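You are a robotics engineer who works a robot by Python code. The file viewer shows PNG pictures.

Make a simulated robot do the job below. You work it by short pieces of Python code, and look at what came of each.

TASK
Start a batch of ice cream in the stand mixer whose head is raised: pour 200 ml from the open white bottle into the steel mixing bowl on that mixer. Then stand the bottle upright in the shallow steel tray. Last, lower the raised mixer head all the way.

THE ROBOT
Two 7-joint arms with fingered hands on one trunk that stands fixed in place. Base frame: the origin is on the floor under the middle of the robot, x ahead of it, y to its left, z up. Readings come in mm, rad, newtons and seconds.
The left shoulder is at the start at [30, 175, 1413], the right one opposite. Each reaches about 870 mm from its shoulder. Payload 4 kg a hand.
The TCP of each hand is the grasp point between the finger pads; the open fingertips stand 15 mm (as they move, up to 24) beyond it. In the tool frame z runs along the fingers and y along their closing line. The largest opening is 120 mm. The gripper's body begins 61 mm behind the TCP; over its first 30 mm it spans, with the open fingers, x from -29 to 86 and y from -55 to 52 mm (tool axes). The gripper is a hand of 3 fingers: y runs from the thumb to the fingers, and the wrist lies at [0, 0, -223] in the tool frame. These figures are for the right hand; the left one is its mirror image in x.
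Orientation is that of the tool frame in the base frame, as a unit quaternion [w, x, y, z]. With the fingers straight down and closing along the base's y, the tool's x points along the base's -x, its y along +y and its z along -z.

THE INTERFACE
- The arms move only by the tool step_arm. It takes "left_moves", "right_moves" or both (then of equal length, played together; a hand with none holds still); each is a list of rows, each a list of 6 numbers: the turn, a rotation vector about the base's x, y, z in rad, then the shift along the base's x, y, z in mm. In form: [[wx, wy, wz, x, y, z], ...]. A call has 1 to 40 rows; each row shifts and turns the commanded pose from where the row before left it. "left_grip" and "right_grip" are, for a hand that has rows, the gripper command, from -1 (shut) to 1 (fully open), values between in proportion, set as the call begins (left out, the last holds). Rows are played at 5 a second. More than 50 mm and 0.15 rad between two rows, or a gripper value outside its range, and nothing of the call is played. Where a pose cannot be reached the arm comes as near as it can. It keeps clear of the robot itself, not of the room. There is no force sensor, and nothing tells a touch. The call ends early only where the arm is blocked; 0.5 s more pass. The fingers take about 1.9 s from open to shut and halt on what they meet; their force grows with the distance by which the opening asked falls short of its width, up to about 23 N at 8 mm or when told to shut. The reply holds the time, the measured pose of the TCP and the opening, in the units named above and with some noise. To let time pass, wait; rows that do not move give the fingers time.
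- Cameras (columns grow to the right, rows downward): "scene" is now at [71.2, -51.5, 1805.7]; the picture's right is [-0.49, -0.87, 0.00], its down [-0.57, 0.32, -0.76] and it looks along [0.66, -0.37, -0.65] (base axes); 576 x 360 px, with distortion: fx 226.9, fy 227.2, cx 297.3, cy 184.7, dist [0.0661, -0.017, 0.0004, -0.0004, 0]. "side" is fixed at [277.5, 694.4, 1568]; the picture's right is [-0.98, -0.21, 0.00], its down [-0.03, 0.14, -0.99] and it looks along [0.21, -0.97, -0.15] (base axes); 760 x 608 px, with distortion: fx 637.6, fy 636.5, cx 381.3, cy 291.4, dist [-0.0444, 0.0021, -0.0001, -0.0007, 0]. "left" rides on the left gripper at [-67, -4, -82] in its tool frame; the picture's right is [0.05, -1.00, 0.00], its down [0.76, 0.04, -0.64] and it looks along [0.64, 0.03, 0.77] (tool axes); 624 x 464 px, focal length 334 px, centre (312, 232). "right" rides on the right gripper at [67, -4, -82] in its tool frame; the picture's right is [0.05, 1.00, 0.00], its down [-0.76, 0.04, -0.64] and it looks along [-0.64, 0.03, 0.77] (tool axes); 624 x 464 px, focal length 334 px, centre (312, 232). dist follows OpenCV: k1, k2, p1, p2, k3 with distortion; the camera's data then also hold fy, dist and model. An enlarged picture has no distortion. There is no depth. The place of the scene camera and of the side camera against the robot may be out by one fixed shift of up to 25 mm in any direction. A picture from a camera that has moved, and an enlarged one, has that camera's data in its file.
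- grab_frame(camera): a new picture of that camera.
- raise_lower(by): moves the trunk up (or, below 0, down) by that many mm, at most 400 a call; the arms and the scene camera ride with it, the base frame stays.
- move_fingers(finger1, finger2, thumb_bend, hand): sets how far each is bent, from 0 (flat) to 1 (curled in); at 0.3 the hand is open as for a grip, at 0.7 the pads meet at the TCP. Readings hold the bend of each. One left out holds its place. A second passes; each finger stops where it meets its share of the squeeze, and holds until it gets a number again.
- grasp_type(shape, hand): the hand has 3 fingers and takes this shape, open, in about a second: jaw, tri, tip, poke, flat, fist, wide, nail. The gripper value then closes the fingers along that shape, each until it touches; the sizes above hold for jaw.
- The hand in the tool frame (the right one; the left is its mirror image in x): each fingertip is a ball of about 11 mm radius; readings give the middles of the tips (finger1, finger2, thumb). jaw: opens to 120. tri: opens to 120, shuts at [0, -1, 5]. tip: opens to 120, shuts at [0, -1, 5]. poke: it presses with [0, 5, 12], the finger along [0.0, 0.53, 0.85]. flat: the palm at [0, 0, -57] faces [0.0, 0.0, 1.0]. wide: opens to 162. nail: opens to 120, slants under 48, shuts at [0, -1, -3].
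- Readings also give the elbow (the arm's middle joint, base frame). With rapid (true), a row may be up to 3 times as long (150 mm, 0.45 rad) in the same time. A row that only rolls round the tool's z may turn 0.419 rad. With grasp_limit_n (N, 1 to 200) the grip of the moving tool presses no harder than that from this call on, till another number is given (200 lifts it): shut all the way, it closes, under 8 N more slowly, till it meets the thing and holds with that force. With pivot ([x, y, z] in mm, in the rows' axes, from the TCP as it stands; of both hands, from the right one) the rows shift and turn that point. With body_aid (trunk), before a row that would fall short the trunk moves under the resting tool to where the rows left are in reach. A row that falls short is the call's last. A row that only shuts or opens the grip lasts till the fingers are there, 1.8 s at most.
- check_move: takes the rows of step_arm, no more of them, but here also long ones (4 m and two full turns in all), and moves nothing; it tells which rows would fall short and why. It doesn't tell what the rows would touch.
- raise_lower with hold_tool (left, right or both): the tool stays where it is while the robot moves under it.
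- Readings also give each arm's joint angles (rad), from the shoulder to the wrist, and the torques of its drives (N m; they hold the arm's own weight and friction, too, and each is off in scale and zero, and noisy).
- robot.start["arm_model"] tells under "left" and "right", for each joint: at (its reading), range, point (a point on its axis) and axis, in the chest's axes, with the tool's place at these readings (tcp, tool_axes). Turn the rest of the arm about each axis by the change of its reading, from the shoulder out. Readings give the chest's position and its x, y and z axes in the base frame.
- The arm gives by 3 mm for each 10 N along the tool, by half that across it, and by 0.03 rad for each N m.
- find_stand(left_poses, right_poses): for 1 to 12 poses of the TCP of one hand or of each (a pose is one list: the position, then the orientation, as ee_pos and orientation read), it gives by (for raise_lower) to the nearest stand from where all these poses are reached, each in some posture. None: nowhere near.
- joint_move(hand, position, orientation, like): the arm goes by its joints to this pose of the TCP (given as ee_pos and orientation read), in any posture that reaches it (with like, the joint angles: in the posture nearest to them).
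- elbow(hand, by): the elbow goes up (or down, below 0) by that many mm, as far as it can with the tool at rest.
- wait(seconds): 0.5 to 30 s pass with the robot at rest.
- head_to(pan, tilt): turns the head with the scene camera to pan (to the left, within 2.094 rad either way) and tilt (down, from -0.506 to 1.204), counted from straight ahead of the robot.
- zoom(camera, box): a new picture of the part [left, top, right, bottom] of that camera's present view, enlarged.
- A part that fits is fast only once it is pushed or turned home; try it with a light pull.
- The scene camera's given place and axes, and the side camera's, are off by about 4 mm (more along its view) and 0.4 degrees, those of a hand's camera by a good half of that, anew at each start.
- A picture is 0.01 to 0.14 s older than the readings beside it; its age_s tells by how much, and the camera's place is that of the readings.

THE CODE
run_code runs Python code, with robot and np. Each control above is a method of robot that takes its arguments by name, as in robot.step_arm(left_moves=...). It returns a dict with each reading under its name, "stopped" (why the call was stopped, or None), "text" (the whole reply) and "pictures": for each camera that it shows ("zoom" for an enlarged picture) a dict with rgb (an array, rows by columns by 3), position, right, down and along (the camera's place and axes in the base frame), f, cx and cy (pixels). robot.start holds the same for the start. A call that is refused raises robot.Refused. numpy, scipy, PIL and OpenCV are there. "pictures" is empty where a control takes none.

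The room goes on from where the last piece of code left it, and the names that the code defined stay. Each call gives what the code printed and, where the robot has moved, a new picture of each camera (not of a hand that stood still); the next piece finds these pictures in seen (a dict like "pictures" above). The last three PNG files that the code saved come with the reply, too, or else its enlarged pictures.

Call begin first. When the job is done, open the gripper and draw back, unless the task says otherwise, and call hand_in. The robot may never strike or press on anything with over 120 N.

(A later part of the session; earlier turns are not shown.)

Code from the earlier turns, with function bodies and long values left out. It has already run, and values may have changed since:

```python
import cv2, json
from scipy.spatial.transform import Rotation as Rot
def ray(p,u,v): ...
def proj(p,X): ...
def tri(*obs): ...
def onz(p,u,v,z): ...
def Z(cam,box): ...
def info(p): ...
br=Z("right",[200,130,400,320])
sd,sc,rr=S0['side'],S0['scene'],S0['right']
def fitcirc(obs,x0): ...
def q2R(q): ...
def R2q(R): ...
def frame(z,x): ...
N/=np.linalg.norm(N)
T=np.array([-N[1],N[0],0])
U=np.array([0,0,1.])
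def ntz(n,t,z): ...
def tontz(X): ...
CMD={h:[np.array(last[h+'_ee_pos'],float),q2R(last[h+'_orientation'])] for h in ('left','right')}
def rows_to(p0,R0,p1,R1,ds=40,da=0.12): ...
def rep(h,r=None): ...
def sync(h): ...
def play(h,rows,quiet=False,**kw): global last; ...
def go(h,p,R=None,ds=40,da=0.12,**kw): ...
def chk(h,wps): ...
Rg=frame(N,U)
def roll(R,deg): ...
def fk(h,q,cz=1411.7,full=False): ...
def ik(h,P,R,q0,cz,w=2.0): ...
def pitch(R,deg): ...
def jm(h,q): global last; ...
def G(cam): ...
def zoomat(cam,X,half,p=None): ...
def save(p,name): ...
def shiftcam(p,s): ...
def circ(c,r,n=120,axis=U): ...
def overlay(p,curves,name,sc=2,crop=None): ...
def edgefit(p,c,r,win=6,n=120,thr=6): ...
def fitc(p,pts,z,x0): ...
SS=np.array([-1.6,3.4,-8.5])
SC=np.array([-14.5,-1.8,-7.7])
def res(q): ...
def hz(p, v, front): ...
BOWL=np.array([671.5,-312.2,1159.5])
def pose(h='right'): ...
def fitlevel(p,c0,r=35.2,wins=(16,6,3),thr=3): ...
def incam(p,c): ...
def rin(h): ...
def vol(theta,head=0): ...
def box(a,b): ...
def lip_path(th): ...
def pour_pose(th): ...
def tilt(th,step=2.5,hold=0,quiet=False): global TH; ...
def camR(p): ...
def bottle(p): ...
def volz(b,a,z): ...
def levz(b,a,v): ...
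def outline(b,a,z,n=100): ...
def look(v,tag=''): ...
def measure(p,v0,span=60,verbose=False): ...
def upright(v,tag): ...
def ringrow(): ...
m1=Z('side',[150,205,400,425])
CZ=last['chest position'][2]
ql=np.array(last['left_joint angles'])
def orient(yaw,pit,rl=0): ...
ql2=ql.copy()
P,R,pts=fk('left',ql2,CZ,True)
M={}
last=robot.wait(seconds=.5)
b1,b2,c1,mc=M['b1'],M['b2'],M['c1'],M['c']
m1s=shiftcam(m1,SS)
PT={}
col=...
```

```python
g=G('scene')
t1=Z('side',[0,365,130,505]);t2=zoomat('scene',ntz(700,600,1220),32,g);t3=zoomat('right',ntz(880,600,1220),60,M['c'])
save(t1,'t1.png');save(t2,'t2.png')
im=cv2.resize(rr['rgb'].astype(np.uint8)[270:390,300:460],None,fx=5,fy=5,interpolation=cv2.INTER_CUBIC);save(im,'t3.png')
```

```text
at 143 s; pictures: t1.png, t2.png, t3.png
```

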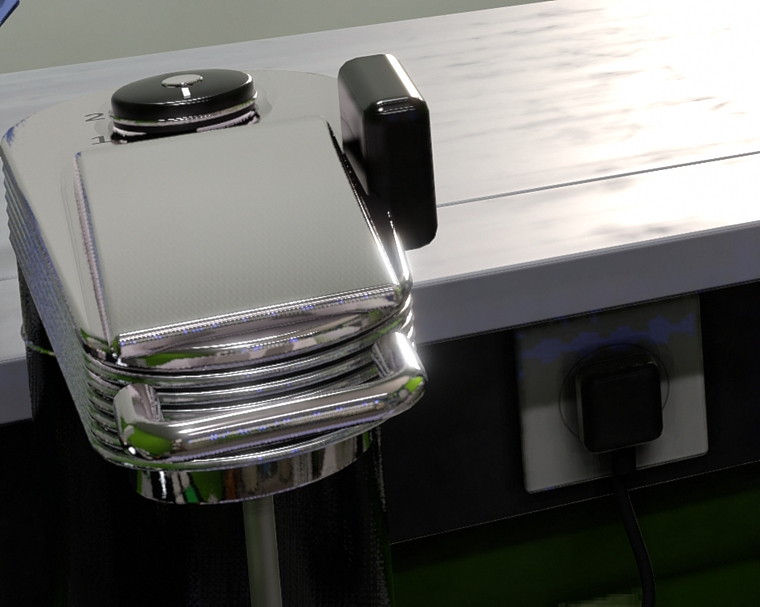

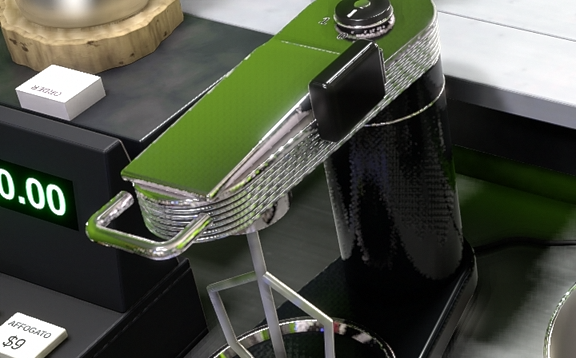

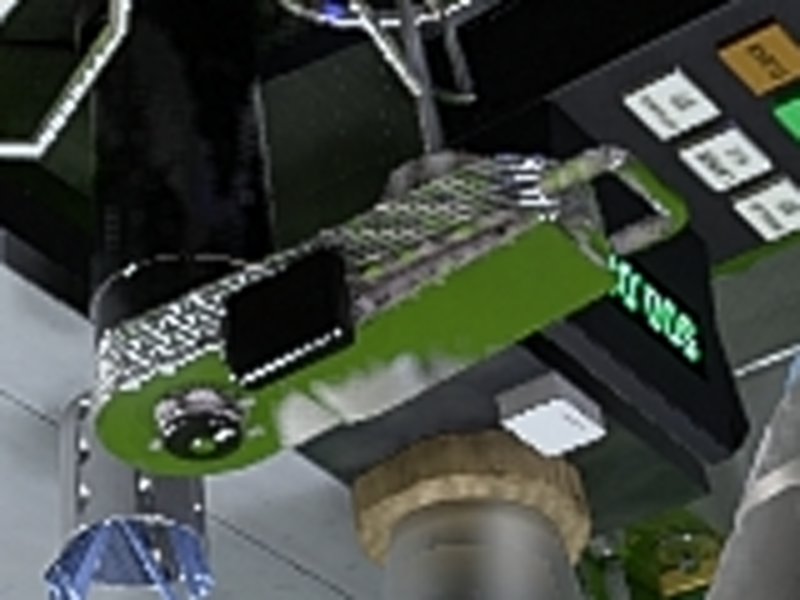

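```python
t1s,t2s=shiftcam(t1,SS),shiftcam(t2,SC)
def r5(u,v): return (rr,300+(u+.5)/5-.5,270+(v+.5)/5-.5)
Q={}
for nm,ob in [('L',((t1s,142,438),(t2s,95,231),r5(676,215))),('R',((t1s,410,385),(t2s,164,252),r5(609,157))),('knob',((t1s,183,80),(t2s,362,3),r5(200,446)))]:
    X=tri(*ob);Q[nm]=X[0];print(nm,X,tontz(X[0]))
hm=(Q['L']+Q['R'])/2;print('mid',tontz(hm),'knob->handle',np.linalg.norm((hm-Q['knob'])[:2]))
X=tri((t1s,260,498),(t2s,252,232),r5(432,150));print('shaft',X,tontz(X[0]),np.linalg.norm((hm-X[0])[:2]))
Rm=Rot.from_rotvec(U*np.radians(-3.2));Nm,Tm=Rm.apply(N),Rm.apply(T)
def mco(X): d=np.array(X)-BOWL;return np.array([d@Nm,d@Tm,X[2]])
def mb(a,t,z): X=BOWL+Nm*a+Tm*t;X[2]=z;return X
for k,v in PT.items(): print(k,mco(v).round(1))
print('col',mco(col[0][:3]).round(1))
```

```text
L (array([ 883.1,   68.7, 1224.4]), [4.1, 1.7, 3.0]) [ 581.6  668.1 1224.4]
R (array([ 833.4,   21.4, 1227. ]), [1.9, 4.2, 4.2]) [ 579.3  599.5 1227. ]
knob (array([1075.9, -162.5, 1254.2]), [1.3, 3.3, 3.8]) [ 881.1  638.4 1254.2]
mid [ 580.4  633.8 1225.7] knob->handle 300.7466126160028
shaft (array([ 936.3,  -34.8, 1149.1]), [8.2, 3.7, 7.7]) [ 692.1  631.6 1149.1] 111.659415187435
cornerL [  84.5   31.3 1513.2]
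cornerR [  82.7  -35.5 1514.2]
legL [ 105.5   34.8 1480.4]
legR [ 105.6  -34.4 1479.3]
shaft top [  99.4    2.1 1387.9]
fork [  32.5    0.5 1345.9]
tip [ -78.6    0.5 1275.2]
cornerL+s [  84.8   32.1 1513.6]
cornerR+s [  84.6  -32.7 1513.6]
col [ 194.5   -0.1 1206.3]
at 143 s; pictures: none, as the robot has not moved
```

```python
HA,HZ=245.,1192.
HR=np.array([83.8,1514.6]);A0=57.3
def barpos(ang):
    d=HR-[HA,HZ];t=np.radians(A0-ang);c,s=np.cos(t),np.sin(t)
    return mb(HA+c*d[0]-s*d[1],-1.0,HZ+s*d[0]+c*d[1])
def hpose(ang,back=3.):
    pit=np.interp(ang,[0,A0],[8,48])
    R=Rm*pitch(Rg,pit);R=roll(R,-90)
    R=R*Rot.from_rotvec([0,np.radians(8),0])
    return barpos(ang)-R.apply([0,0,back]),R
q=np.array(last['right_joint angles'])
for cz in (1413,1470):
  q=np.array([1.0,0.2,0.8,1.5,0,0.3,0])
  for ang,back in [(A0,70),(A0,3),(45,3),(30,3),(15,3),(0,3),(0,70)]:
    P,R=hpose(ang,back);q,e=ik('right',P,R,q,cz);pts=fk('right',q,cz,True)[2]
    print(cz,ang,mco(barpos(ang)).round(1),q.round(2),round(e,1),'wrist',tontz(pts[5]),'elb',tontz(pts[3]))
print(tontz(hpose(A0)[1].apply([100,0,0])),tontz(hpose(A0)[1].apply([0,100,0])),tontz(hpose(A0)[1].apply([0,0,100])))
```

```text
1413 57.3 [  83.8   -1.  1514.6] [-0.01  0.72  0.12  0.64 -0.89  1.2   0.82] 0.1 wrist [ 585.4  212.5 1729.9] elb [ 368.1   17.  1628.7]
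1413 57.3 [  83.8   -1.  1514.6] [ 0.05  0.96  0.15  0.31 -0.86  1.21  0.69] 0.2 wrist [ 630.1  219.3 1680.5] elb [ 395.8   55.  1563.2]
1413 45 [  18.8   -1.  1472.9] [-0.05  0.58  0.01  1.29 -1.24  0.82  1.37] 0.1 wrist [ 542.4  224.4 1614.8] elb [ 349.5  -13.1 1660. ]
1413 30 [ -46.2   -1.  1404.7] [-0.12  0.56 -0.    1.74 -1.83  0.89  2.09] 0.1 wrist [ 454.6  229.3 1512.9] elb [ 336.2   -9.8 1669.3]
1413 15 [ -91.3   -1.  1322.1] [-0.15  0.75 -0.03  1.94 -2.18  1.19  2.56] 0.0 wrist [ 393.1  232.7 1392.9] elb [ 349.4   41.6 1632.1]
1413 0 [-113.6   -1.  1230.6] [-0.16  1.08 -0.09  1.9  -2.32  1.49  2.83] 0.0 wrist [ 361.6  234.5 1261.7] elb [ 361.8  111.  1545.3]
1413 0 [-113.6   -1.  1230.6] [-0.24  1.07 -0.03  2.05 -2.22  1.63  2.89] 0.0 wrist [ 295.5  228.8 1270.9] elb [ 340.2  123.2 1558.2]
1470 57.3 [  83.8   -1.  1514.6] [ 0.05  0.65  0.14  0.94 -0.97  1.03  1.  ] 0.1 wrist [ 585.5  212.5 1729.9] elb [ 370.1   -6.8 1695.5]
1470 57.3 [  83.8   -1.  1514.6] [ 0.11  0.83  0.15  0.75 -0.95  0.98  0.92] 0.0 wrist [ 630.3  219.4 1680.6] elb [ 398.1   17.6 1648.7]
1470 45 [  18.8   -1.  1472.9] [-0.    0.62  0.02  1.39 -1.39  0.76  1.56] 0.1 wrist [ 542.4  224.4 1614.8] elb [ 361.1   -9.2 1705.3]
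1470 30 [ -46.2   -1.  1404.7] [-0.05  0.65  0.03  1.78 -1.98  0.92  2.26] 0.1 wrist [ 454.6  229.3 1512.9] elb [ 356.5    5.8 1702.8]
1470 15 [ -91.3   -1.  1322.1] [-0.09  0.89 -0.01  1.92 -2.26  1.25  2.66] 0.0 wrist [ 393.1  232.7 1392.9] elb [ 369.2   63.2 1650.5]
1470 0 [-113.6   -1.  1230.6] [-0.1   1.24 -0.08  1.8  -2.36  1.53  2.88] 0.0 wrist [ 361.6  234.5 1261.7] elb [ 372.8  124.6 1550.6]
1470 0 [-113.6   -1.  1230.6] [-0.17  1.23 -0.02  1.96 -2.27  1.68  2.94] 0.0 wrist [ 295.5  228.8 1270.9] elb [ 353.3  138.9 1561.2]
[-3.8 99.4 10.3] [74.2 -4.1 66.9] [ 66.9  10.2 -73.6]
at 143 s; pictures: none, as the robot has not moved
```

```python
last=robot.raise_lower(by=50);sync('right');sync('left');rep('right')
play('right',[[0.]*6]*2,right_grip=-0.2)
print(last['right_fingertips'],last['trunk travel left (down, up)'])
arc=[hpose(a) for a in (A0,50,40,30,20,10,0,-1.5)]
chk('right',[hpose(A0,90)]+arc+[hpose(0,80)])
q=np.array(last['right_joint angles']);p0,R0=CMD['right'];cz=last['chest position'][2]
P1,R1=hpose(A0,90)
seq=[(p0+(P1-p0)*s,Rot.from_rotvec((R1*R0.inv()).as_rotvec()*s)*R0) for s in np.linspace(.1,1,10)]+arc
for P,R in seq:
    q,e=ik('right',P,R,q,cz);print(q.round(2),round(e,1),tontz(fk('right',q,cz,True)[2][3]))
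```

```text
right t 144.1 pos [ 548.  -354.8 1620. ] ntz [ 639.5  131.2 1620. ] err [0. 0. 0.] rot [0. 0. 0.] w 118.9 q [1.595, -0.026, 1.375, 2.168, 0.028, -0.679, 1.234] elb [ 247.5 -160.6 1770.7] chest 1462.6 stop None
right t 146.1 pos [ 548.1 -354.7 1620.3] ntz [ 639.5  131.3 1620.3] err [0.1 0.1 0.3] rot [-0.01 -0.08 -0.01] w 48.7 q [1.595, -0.026, 1.375, 2.168, 0.028, -0.677, 1.236] elb [ 249.5 -158.5 1775.9] chest 1462.7 stop None
[[14.6, 35.3, 5.2], [-15.3, 34.7, 4.7], [0.7, -34.6, 2.7]] [-525.0, 15.0]
every row is in reach
right fingertips at the last pose, as now bent (base frame): [[551.0, -174.0, 1277.0], [531.0, -197.0, 1276.0], [533.0, -177.0, 1207.0]]
[ 1.48  0.05  1.33  2.09  0.17 -0.54  0.92] 0.1 [ 262.9 -174.6 1767.5]
[ 1.32  0.09  1.2   2.01  0.4  -0.41  0.56] 0.1 [ 274.1 -177.2 1762.3]
[ 1.11  0.12  1.04  1.92  0.79 -0.34  0.05] 0.1 [ 285.5 -173.3 1757.9]
[ 0.98  0.18  0.98  1.82  1.27 -0.37 -0.56] 0.1 [ 302.2 -169.1 1750.3]
[ 0.93  0.27  1.02  1.71  1.56 -0.51 -1.01] 0.1 [ 326.2 -165.2 1736.5]
[ 0.84  0.36  1.03  1.59  1.68 -0.69 -1.3 ] 0.0 [ 350.2 -154.1 1721.1]
[ 0.73  0.46  1.02  1.46  1.72 -0.86 -1.51] 0.0 [ 370.8 -134.6 1706.3]
[ 0.61  0.54  0.98  1.31  1.72 -1.02 -1.7 ] 0.0 [ 386.9 -107.9 1692. ]
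[ 0.48  0.63  0.94  1.15  1.7  -1.17 -1.87] 0.0 [ 397.9  -74.7 1677.6]
[ 0.35  0.73  0.89  0.95  1.67 -1.31 -2.06] 0.0 [ 402.9  -34.7 1661.7]
[ 0.33  0.92  0.84  0.72  1.62 -1.2  -2.16] 0.0 [ 424.3   -0.5 1611.1]
[ 0.43  0.79  0.81  1.17  1.5  -1.12 -1.81] 0.0 [ 421.   -44.8 1639.2]
[ 0.46  0.73  0.78  1.54  1.24 -1.12 -1.41] 0.0 [ 415.8  -60.2 1651.5]
[ 0.45  0.77  0.73  1.78  0.99 -1.25 -1.1 ] 0.0 [ 421.7  -50.8 1640. ]
[ 0.4   0.9   0.64  1.9   0.77 -1.44 -0.88] 0.0 [ 434.   -24.  1606.9]
[ 0.35  1.08  0.52  1.91  0.59 -1.63 -0.72] 0.0 [ 442.7   11.4 1555.8]
[ 0.31  1.28  0.4   1.82  0.44 -1.77 -0.62] 0.0 [ 440.7   44.8 1492.9]
[ 0.31  1.31  0.39  1.8   0.44 -1.78 -0.61] 0.0 [ 440.2   47.1 1485.2]
at 146 s; pictures: scene, right, left, side
```

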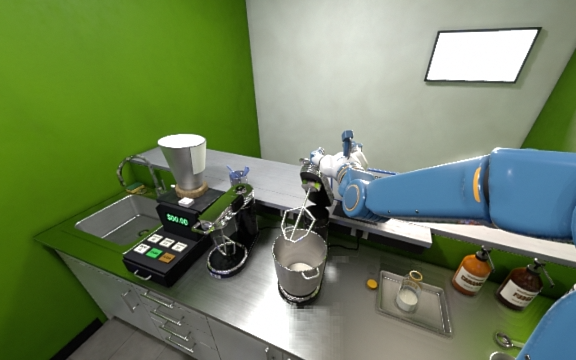

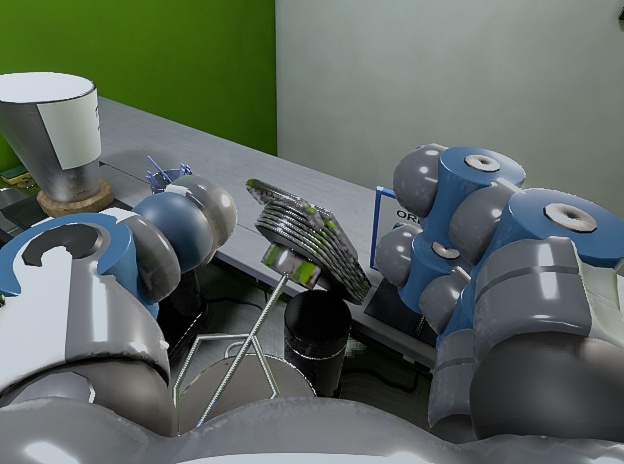

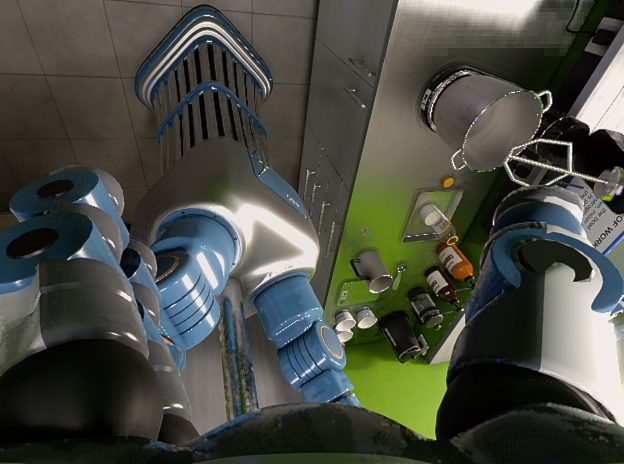

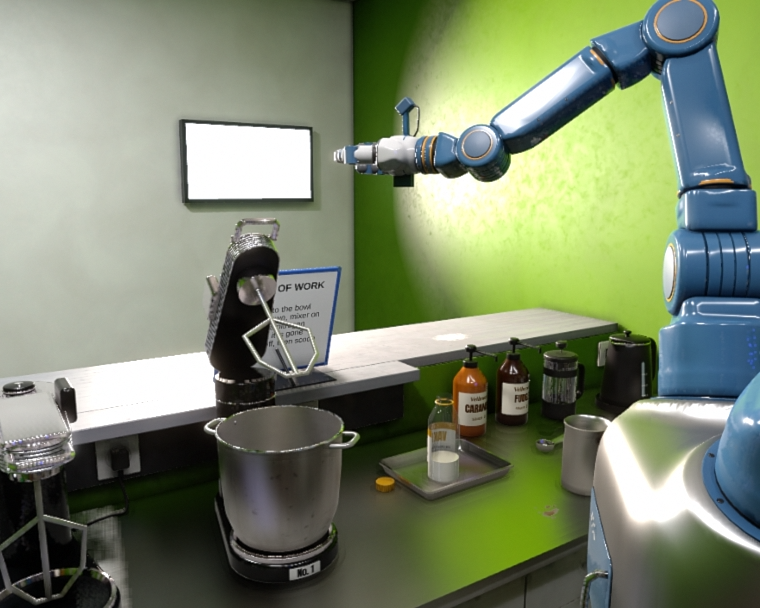

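```python
go('right',*hpose(A0,90),ds=15,da=.07)
chk('right',arc+[hpose(0,80)])
go('right',*hpose(A0,45),ds=10);last=robot.wait(seconds=.5)
g=G('right');M['d']=g
bar=np.array([barpos(A0)+Tm*s for s in np.linspace(-33,33,12)])
overlay(g,[bar,np.array([PT['legL'],PT['legR']])],'o1.png',2)
s=shiftcam(zoomat('side',barpos(A0)+U*15,55),SS);overlay(s,[bar],'o2.png',1)
```

```text
right t 151.1 pos [ 678.8 -340.2 1581.6] ntz [ 722.5  233.3 1581.6] err [ 1.  -1.   0.8] rot [-0.09  0.11  0.17] w 48.7 q [0.323, 0.71, 0.808, 0.939, 1.731, -1.278, -2.073] elb [ 399.8  -31.2 1665.6] chest 1462.7 stop None
every row is in reach
right fingertips at the last pose, as now bent (base frame): [[551.0, -175.0, 1276.0], [531.0, -197.0, 1276.0], [533.0, -177.0, 1206.0]]
right t 152.5 pos [ 703.2 -358.5 1548.8] ntz [ 752.8  237.4 1548.8] err [ 0.8 -1.5  1.1] rot [0.05 0.06 0.23] w 48.7 q [0.33, 0.796, 0.787, 0.862, 1.707, -1.22, -2.103] elb [ 413.6  -22.2 1643.2] chest 1461.8 stop None
at 153 s; pictures: scene, right, side, o1.png, o2.png
```

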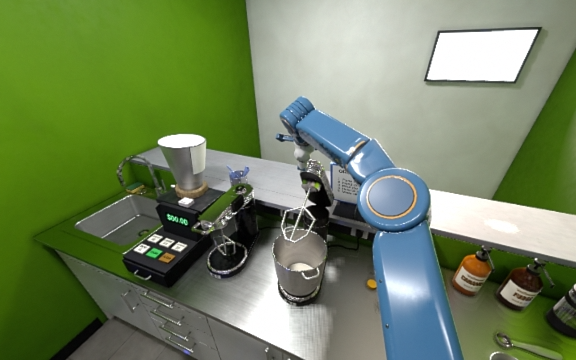

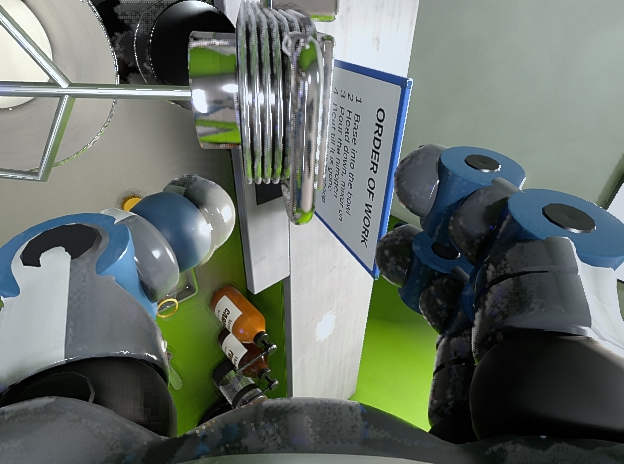

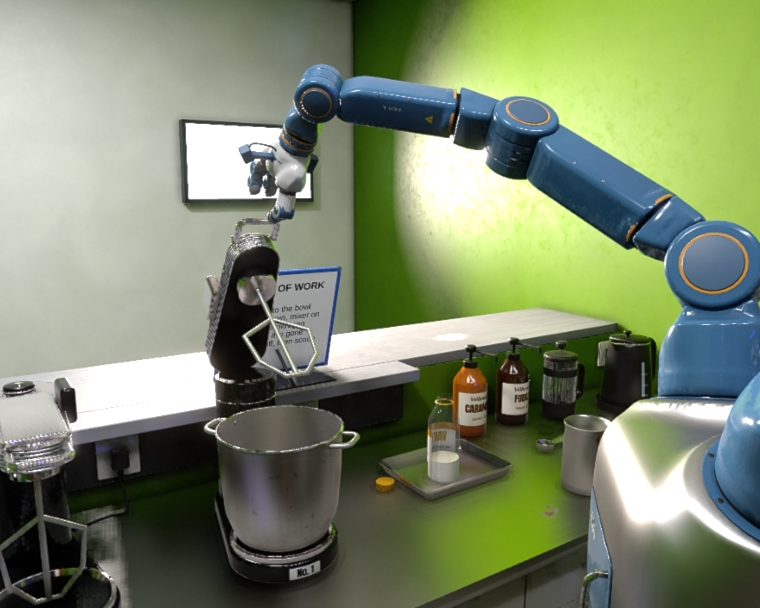

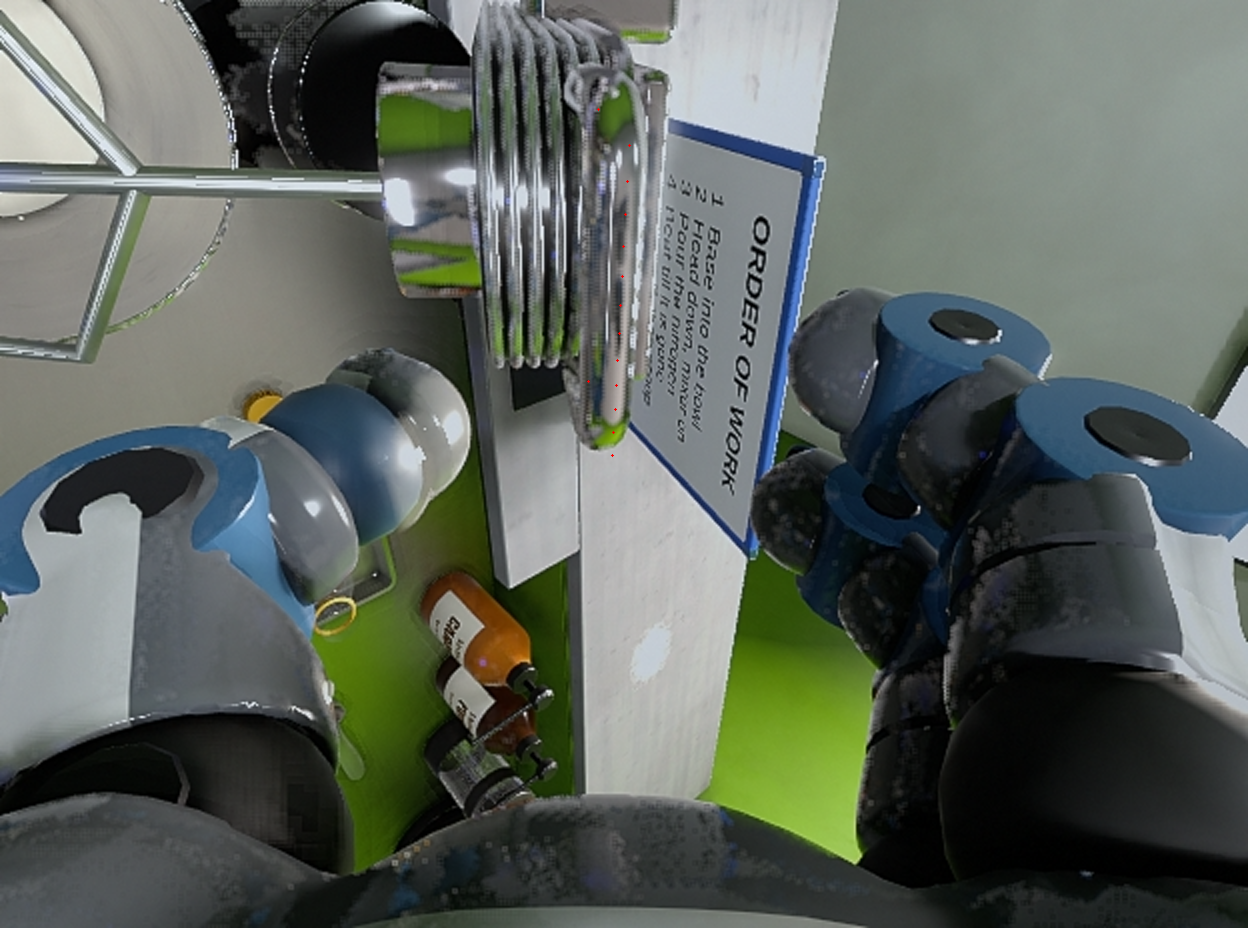

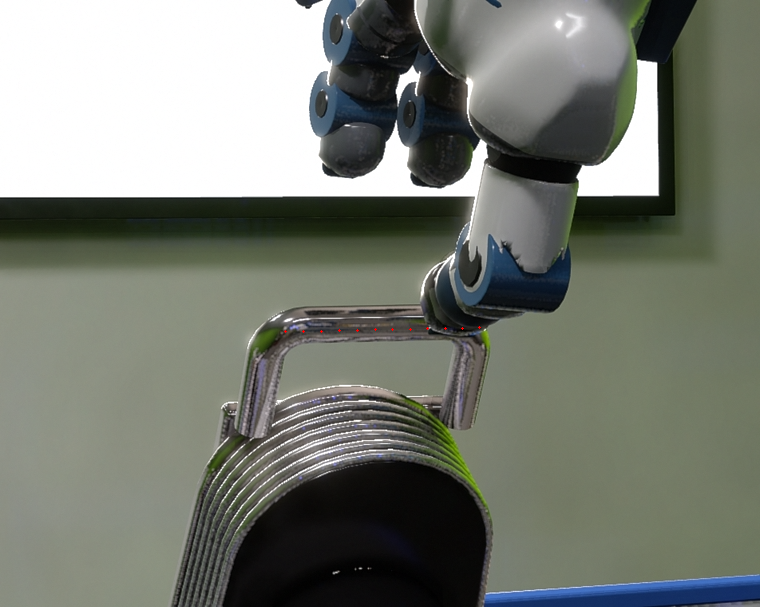

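```python
HR=np.array([81.8,1515.3])
def barpos(ang):
    d=HR-[HA,HZ];t=np.radians(A0-ang);c,s=np.cos(t),np.sin(t)
    return mb(HA+c*d[0]-s*d[1],1.0,HZ+s*d[0]+c*d[1])
go('right',*hpose(A0,3),ds=7);last=robot.wait(seconds=.5)
save(G('right'),'o1.png');print(last['right_joint torques'])
play('right',[[0.]*6]*4,right_grip=-1);print(last['right_fingertips'],last['right_joint torques'])
save(zoomat('side',barpos(A0)+U*15,55),'o2.png')
```

```text
right t 154.5 pos [ 727.4 -370.7 1517.3] ntz [ 778.6  245.6 1517.3] err [ 1.8  0.2 -0.2] rot [0.05 0.06 0.23] w 48.7 q [0.307, 0.904, 0.77, 0.723, 1.686, -1.18, -2.164] elb [ 423.3   -1.  1617.6] chest 1461.8 stop None
[-6.4, -17.83, 3.48, -3.2, -0.5, 0.53, 0.0]
right t 158.4 pos [ 727.4 -373.8 1517.4] ntz [ 780.8  243.4 1517.4] err [ 1.8 -2.9 -0.1] rot [0.14 0.22 0.17] w 6.8 q [0.311, 0.901, 0.77, 0.73, 1.688, -1.18, -2.161] elb [ 421.9   -0.2 1616.8] chest 1462.4 stop None
[[15.3, 13.5, 7.3], [-15.6, 11.5, 7.0], [0.2, -14.6, 2.6]] [-8.17, -22.66, 4.85, -4.55, -1.21, 1.07, 0.0]
at 158 s; pictures: scene, right, side, o1.png, o2.png
```

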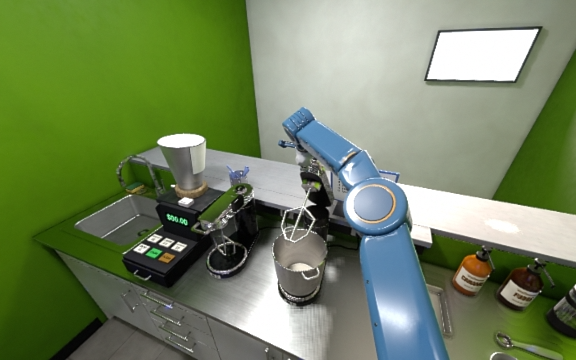

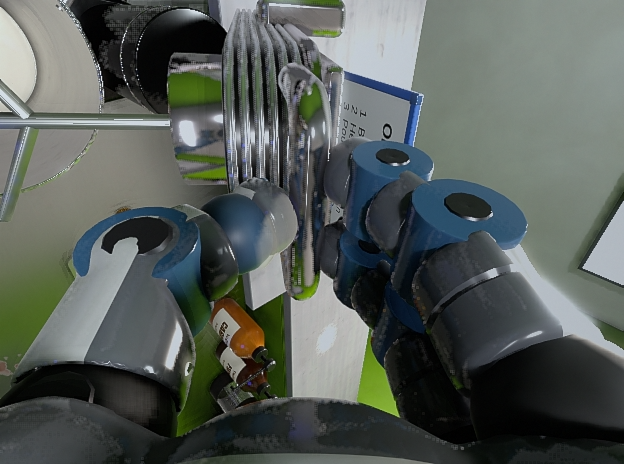

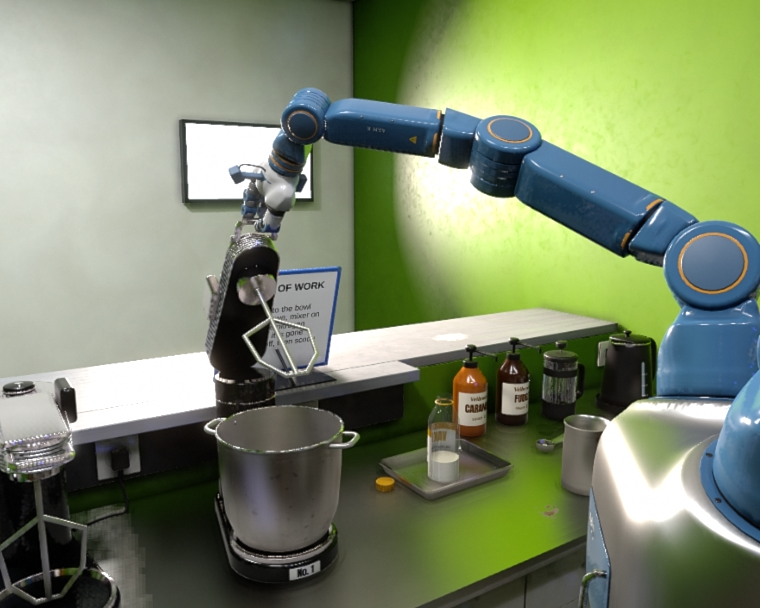

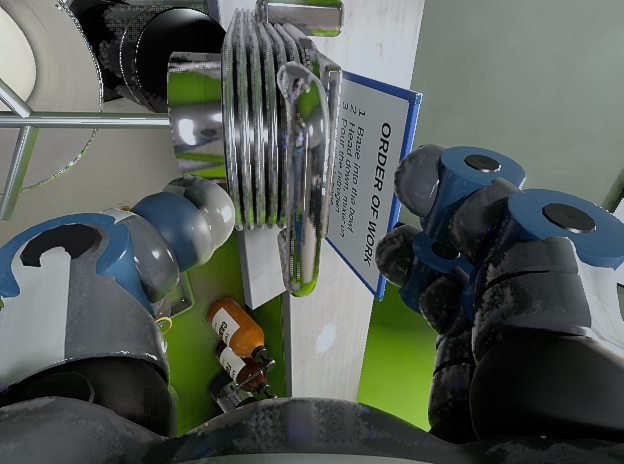

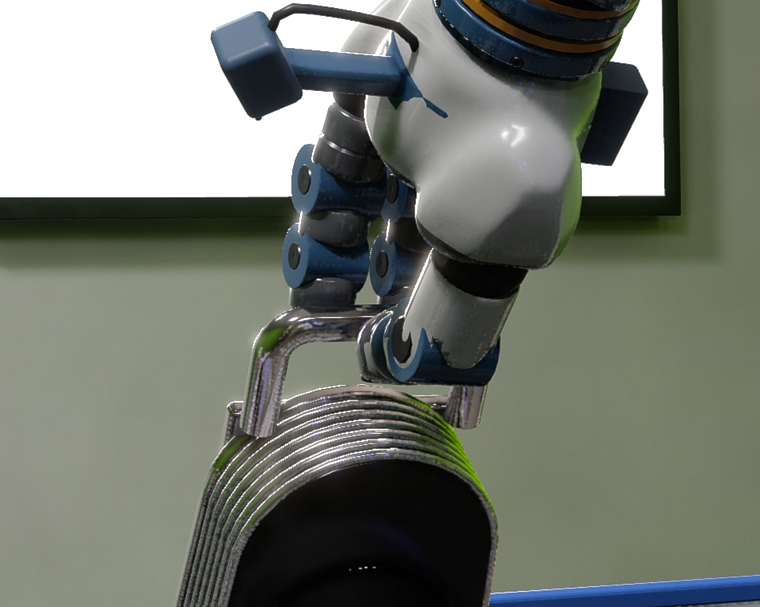

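```python
ANG=A0
def swing(a,step=1.2,hold=1):
    global ANG
    n=int(max(1,np.ceil(abs(a-ANG)/step)));rows=[];p,R=CMD['right']
    for t in np.linspace(ANG,a,n+1)[1:]:
        p1,R1=hp2(t);rows.append(list(map(float,np.r_[(R1*R.inv()).as_rotvec(),p1-p])));p,R=p1,R1
    ok=play('right',rows+[[0.]*6]*hold,quiet=True);ANG=a
    P,R=pose();e=R.inv().apply(P-CMD['right'][0])
    print(round(a,1),'err(tool)',e.round(1),'w',last['right_gripper_width'],'tips',last['right_fingertips'],'tq',last['right_joint torques'],last['stopped'])
    return ok and np.linalg.norm(e)<8
def hp2(a):
    P,R=hpose(max(a,0));return P+barpos(a)-barpos(max(a,0)),R
if swing(A0-2,0.5): swing(50,0.8)
save(Z('side',[150,205,400,425]),'o1.png')
```

```text
55.3 err(tool) [-0.6  3.2  2.1] w 5.5 tips [[15.3, 13.5, 7.3], [-14.7, 12.7, 6.5], [-0.3, -14.9, 2.7]] tq [-8.17, -20.93, 5.59, -3.84, -0.62, 0.3, -0.02] None
50 err(tool) [0.  1.1 1.7] w 5.0 tips [[14.5, 12.5, 7.4], [-16.4, 13.0, 5.4], [0.5, -15.6, 2.7]] tq [-8.53, -20.95, 6.56, -5.68, -1.69, 0.96, 0.04] None
at 161 s; pictures: scene, right, side, o1.png
```

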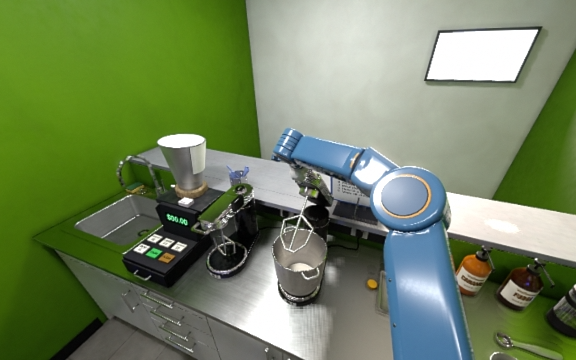

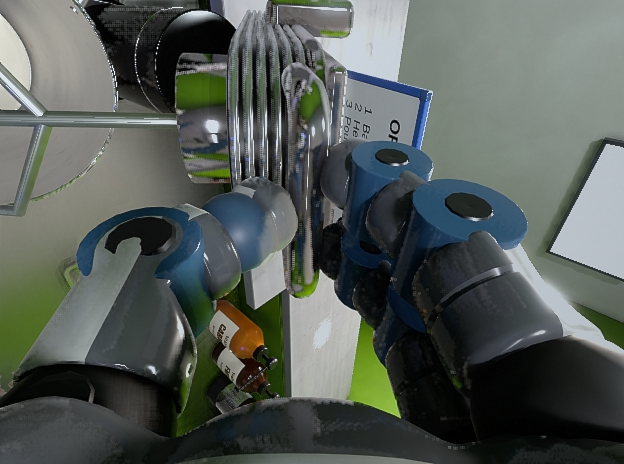

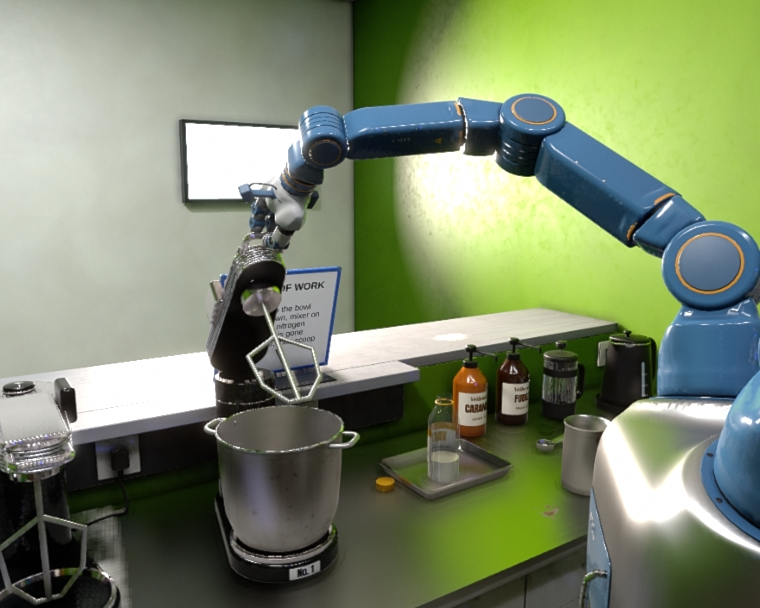

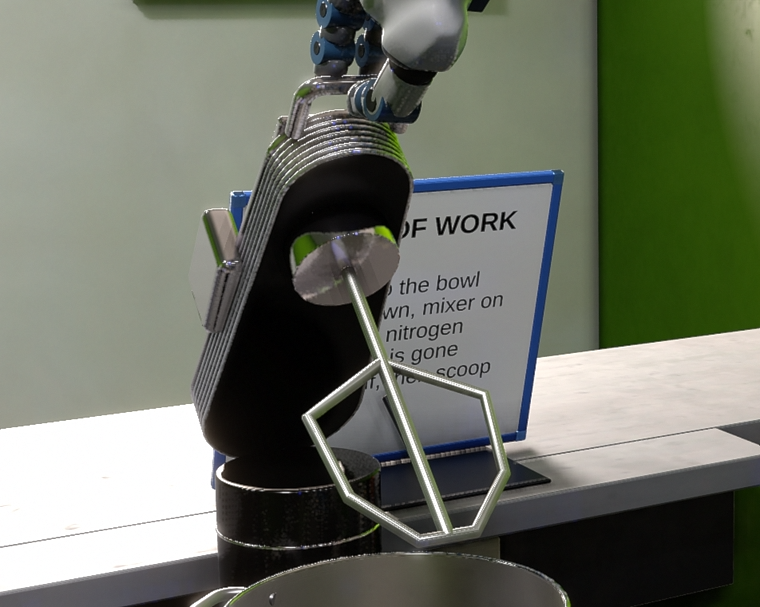

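```python
for a in (42,34,25):
    if not swing(a,1.0): break
save(Z('side',[170,230,420,450]),'o1.png');rep('right')
```

```text
42 err(tool) [-0.5  1.   0.4] w 5.0 tips [[15.5, 10.8, 6.0], [-14.9, 10.8, 5.4], [-0.1, -17.2, 4.4]] tq [-7.36, -18.28, 5.99, -6.95, -1.92, 0.09, -0.05] None
34 err(tool) [ 0.1  1.8 -0.2] w 5.3 tips [[15.2, 10.1, 5.9], [-14.9, 10.8, 5.4], [-0.1, -17.2, 4.4]] tq [-7.15, -18.74, 6.19, -6.42, -2.27, -0.51, 0.0] None
25 err(tool) [ 0.2  1.7 -0.3] w 5.3 tips [[15.5, 10.0, 4.5], [-14.9, 10.8, 5.4], [-0.1, -17.2, 4.4]] tq [-8.19, -18.51, 6.73, -5.92, -2.63, -0.86, 0.09] None
right t 167.9 pos [ 626.3 -261.4 1381. ] ntz [ 629.9  252.7 1381. ] err [ 0.4 -0.2  1.7] rot [ 0.09 -0.18 -0.17] w 5.3 q [0.298, 0.763, 0.52, 1.857, 0.937, -1.267, -0.899] elb [ 410.9  -21.9 1649.8] chest 1462.0 stop None
at 168 s; pictures: scene, right, side, o1.png
```

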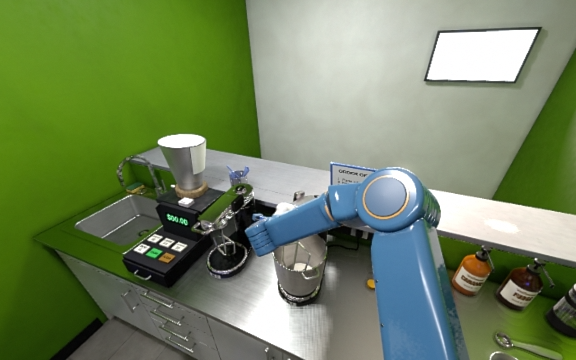

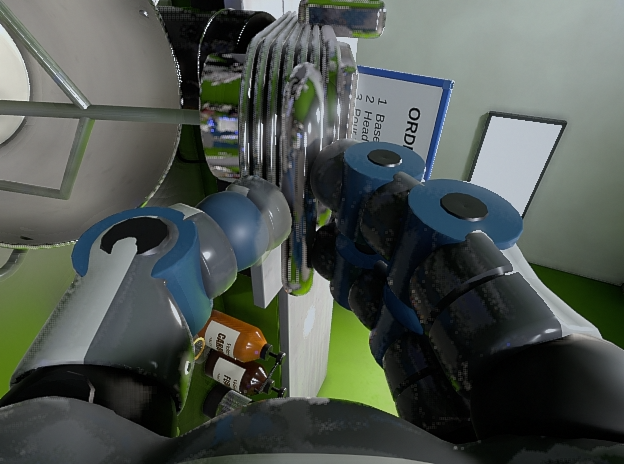

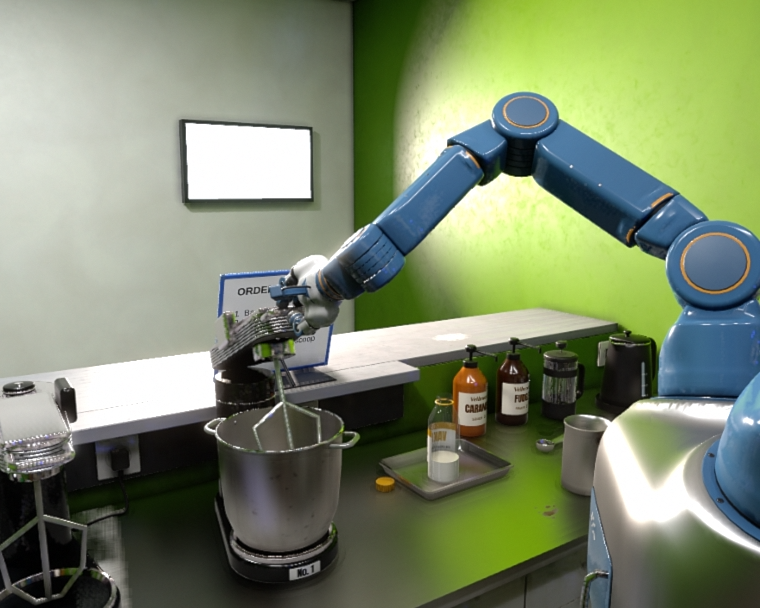

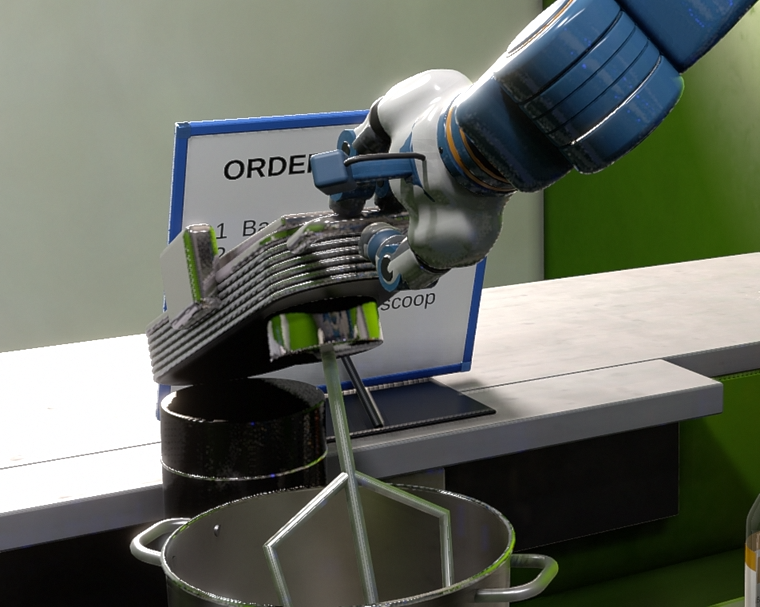

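```python
for a in (16,8,4,2):
    if not swing(a,1.0 if a>5 else 0.5): break
save(Z('side',[195,340,385,492]),'o1.png');rep('right')
```

```text
16 err(tool) [ 0.   1.7 -0. ] w 5.3 tips [[14.6, 10.2, 6.2], [-14.9, 10.8, 5.4], [-0.1, -17.2, 4.4]] tq [-7.44, -18.56, 5.97, -5.45, -2.28, -1.81, -0.05] None
8 err(tool) [ 0.1 -0.4 -1.1] w 6.2 tips [[14.6, 10.2, 6.2], [-14.9, 10.8, 5.4], [0.2, -16.5, 2.8]] tq [-7.41, -20.36, 5.03, -5.2, -2.26, -2.51, 0.07] None
4 err(tool) [-0.4 -0.6 -1. ] w 6.5 tips [[14.6, 10.2, 6.2], [-14.9, 10.8, 5.4], [0.2, -16.5, 2.8]] tq [-7.53, -22.44, 5.02, -5.7, -2.36, -3.36, -0.04] None
2 err(tool) [ 1.9 -0.9 -6.1] w 6.5 tips [[14.6, 4.5, 2.0], [-15.4, 5.4, 4.3], [0.9, -14.3, 2.5]] tq [-4.47, -24.26, 3.0, -6.81, -2.01, -3.42, 0.04] None
right t 175.7 pos [ 589.9 -220.1 1242.6] ntz [ 575.   256.6 1242.6] err [-3.6  5.4  0.2] rot [0.09 0.64 0.22] w 6.5 q [0.204, 1.208, 0.309, 1.859, 0.571, -1.71, -0.541] elb [ 424.7   62.5 1524.6] chest 1463.5 stop None
at 176 s; pictures: scene, right, side, o1.png
```

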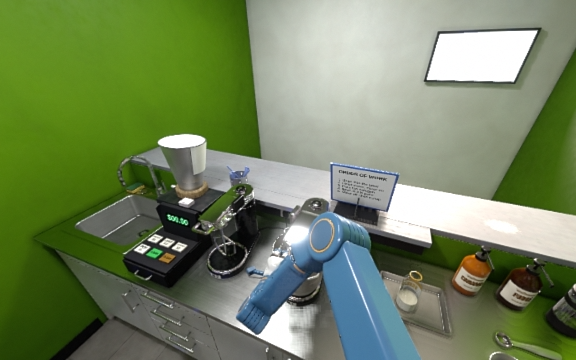

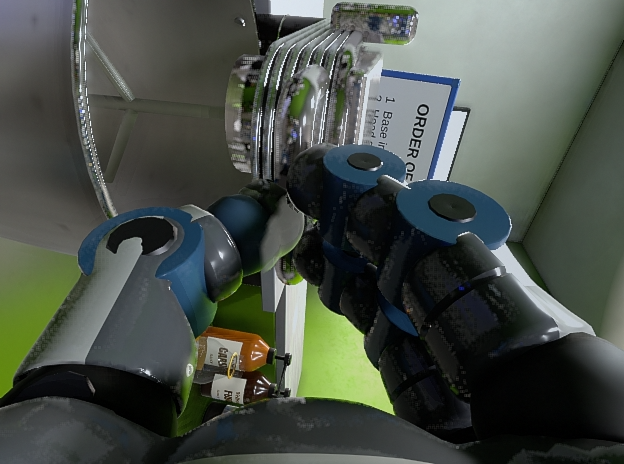

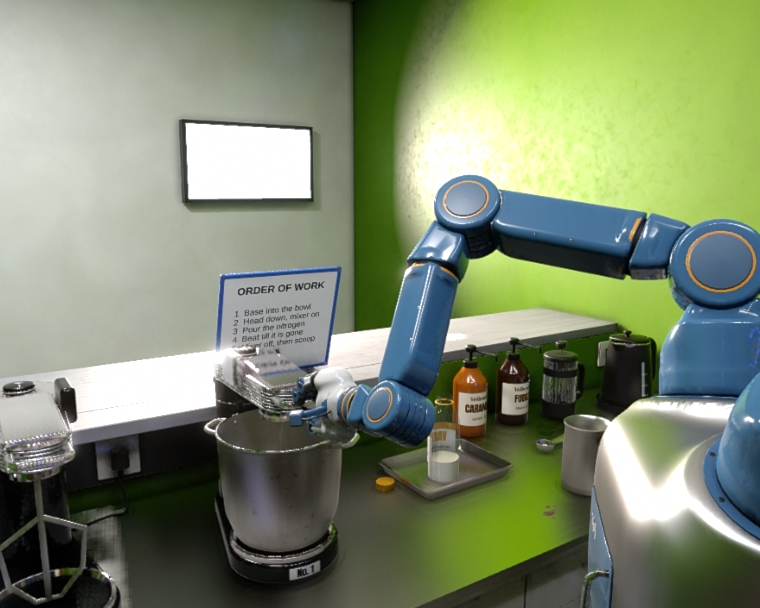

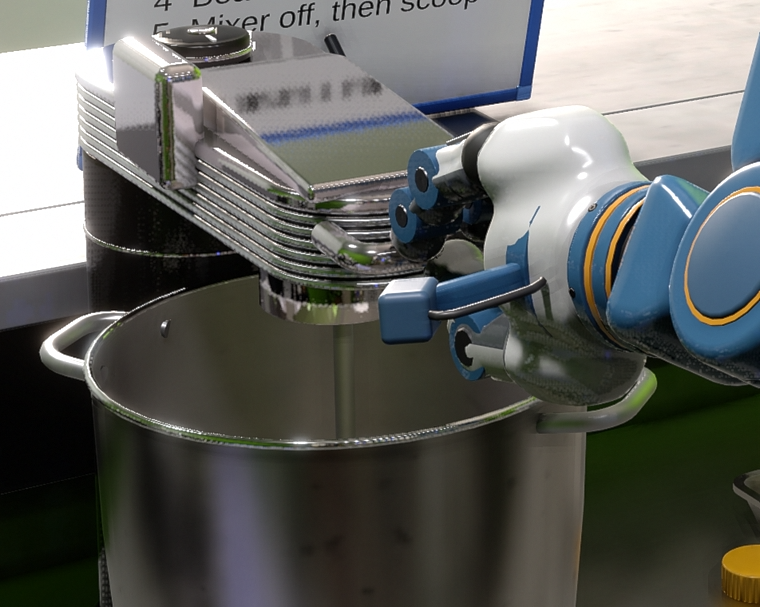

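```python
P,R=CMD['right']
go('right',P-R.apply([0,0,30]),ds=6)
play('right',[[0.]*6]*2,right_grip=-0.2,quiet=True)
go('right',CMD['right'][0]-R.apply([0,0,30]),ds=10);last=robot.wait(seconds=.5)
M['e']=G('right')
m4=Z('side',[195,340,345,460]);m4s=shiftcam(m4,SS)
bar=lambda a:np.array([barpos(a)+Tm*s for s in np.linspace(-33,33,12)])
overlay(M['e'],[bar(0),bar(2)],'o2.png',2);overlay(m4s,[bar(0),bar(2),np.array([mb(0,0,z) for z in range(1100,1180,6)])],'o1.png',1)
```

```text
right t 177.9 pos [ 571.5 -205.  1248.1] ntz [ 551.2  254.5 1248.1] err [0.9 1.6 0.9] rot [-0.23 -0.03  0.02] w 0.1 q [0.178, 1.21, 0.321, 1.916, 0.6, -1.787, -0.513] elb [ 425.1   68.1 1529.5] chest 1463.2 stop None
right t 180.5 pos [ 547.4 -187.4 1252.3] ntz [ 521.7  250.1 1252.3] err [-0.4  0.4  0.2] rot [-0.23 -0.03  0.02] w 47.1 q [0.127, 1.201, 0.319, 1.99, 0.663, -1.85, -0.463] elb [ 417.3   82.3 1534.3] chest 1461.1 stop None
at 181 s; pictures: scene, right, side, o2.png, o1.png
```

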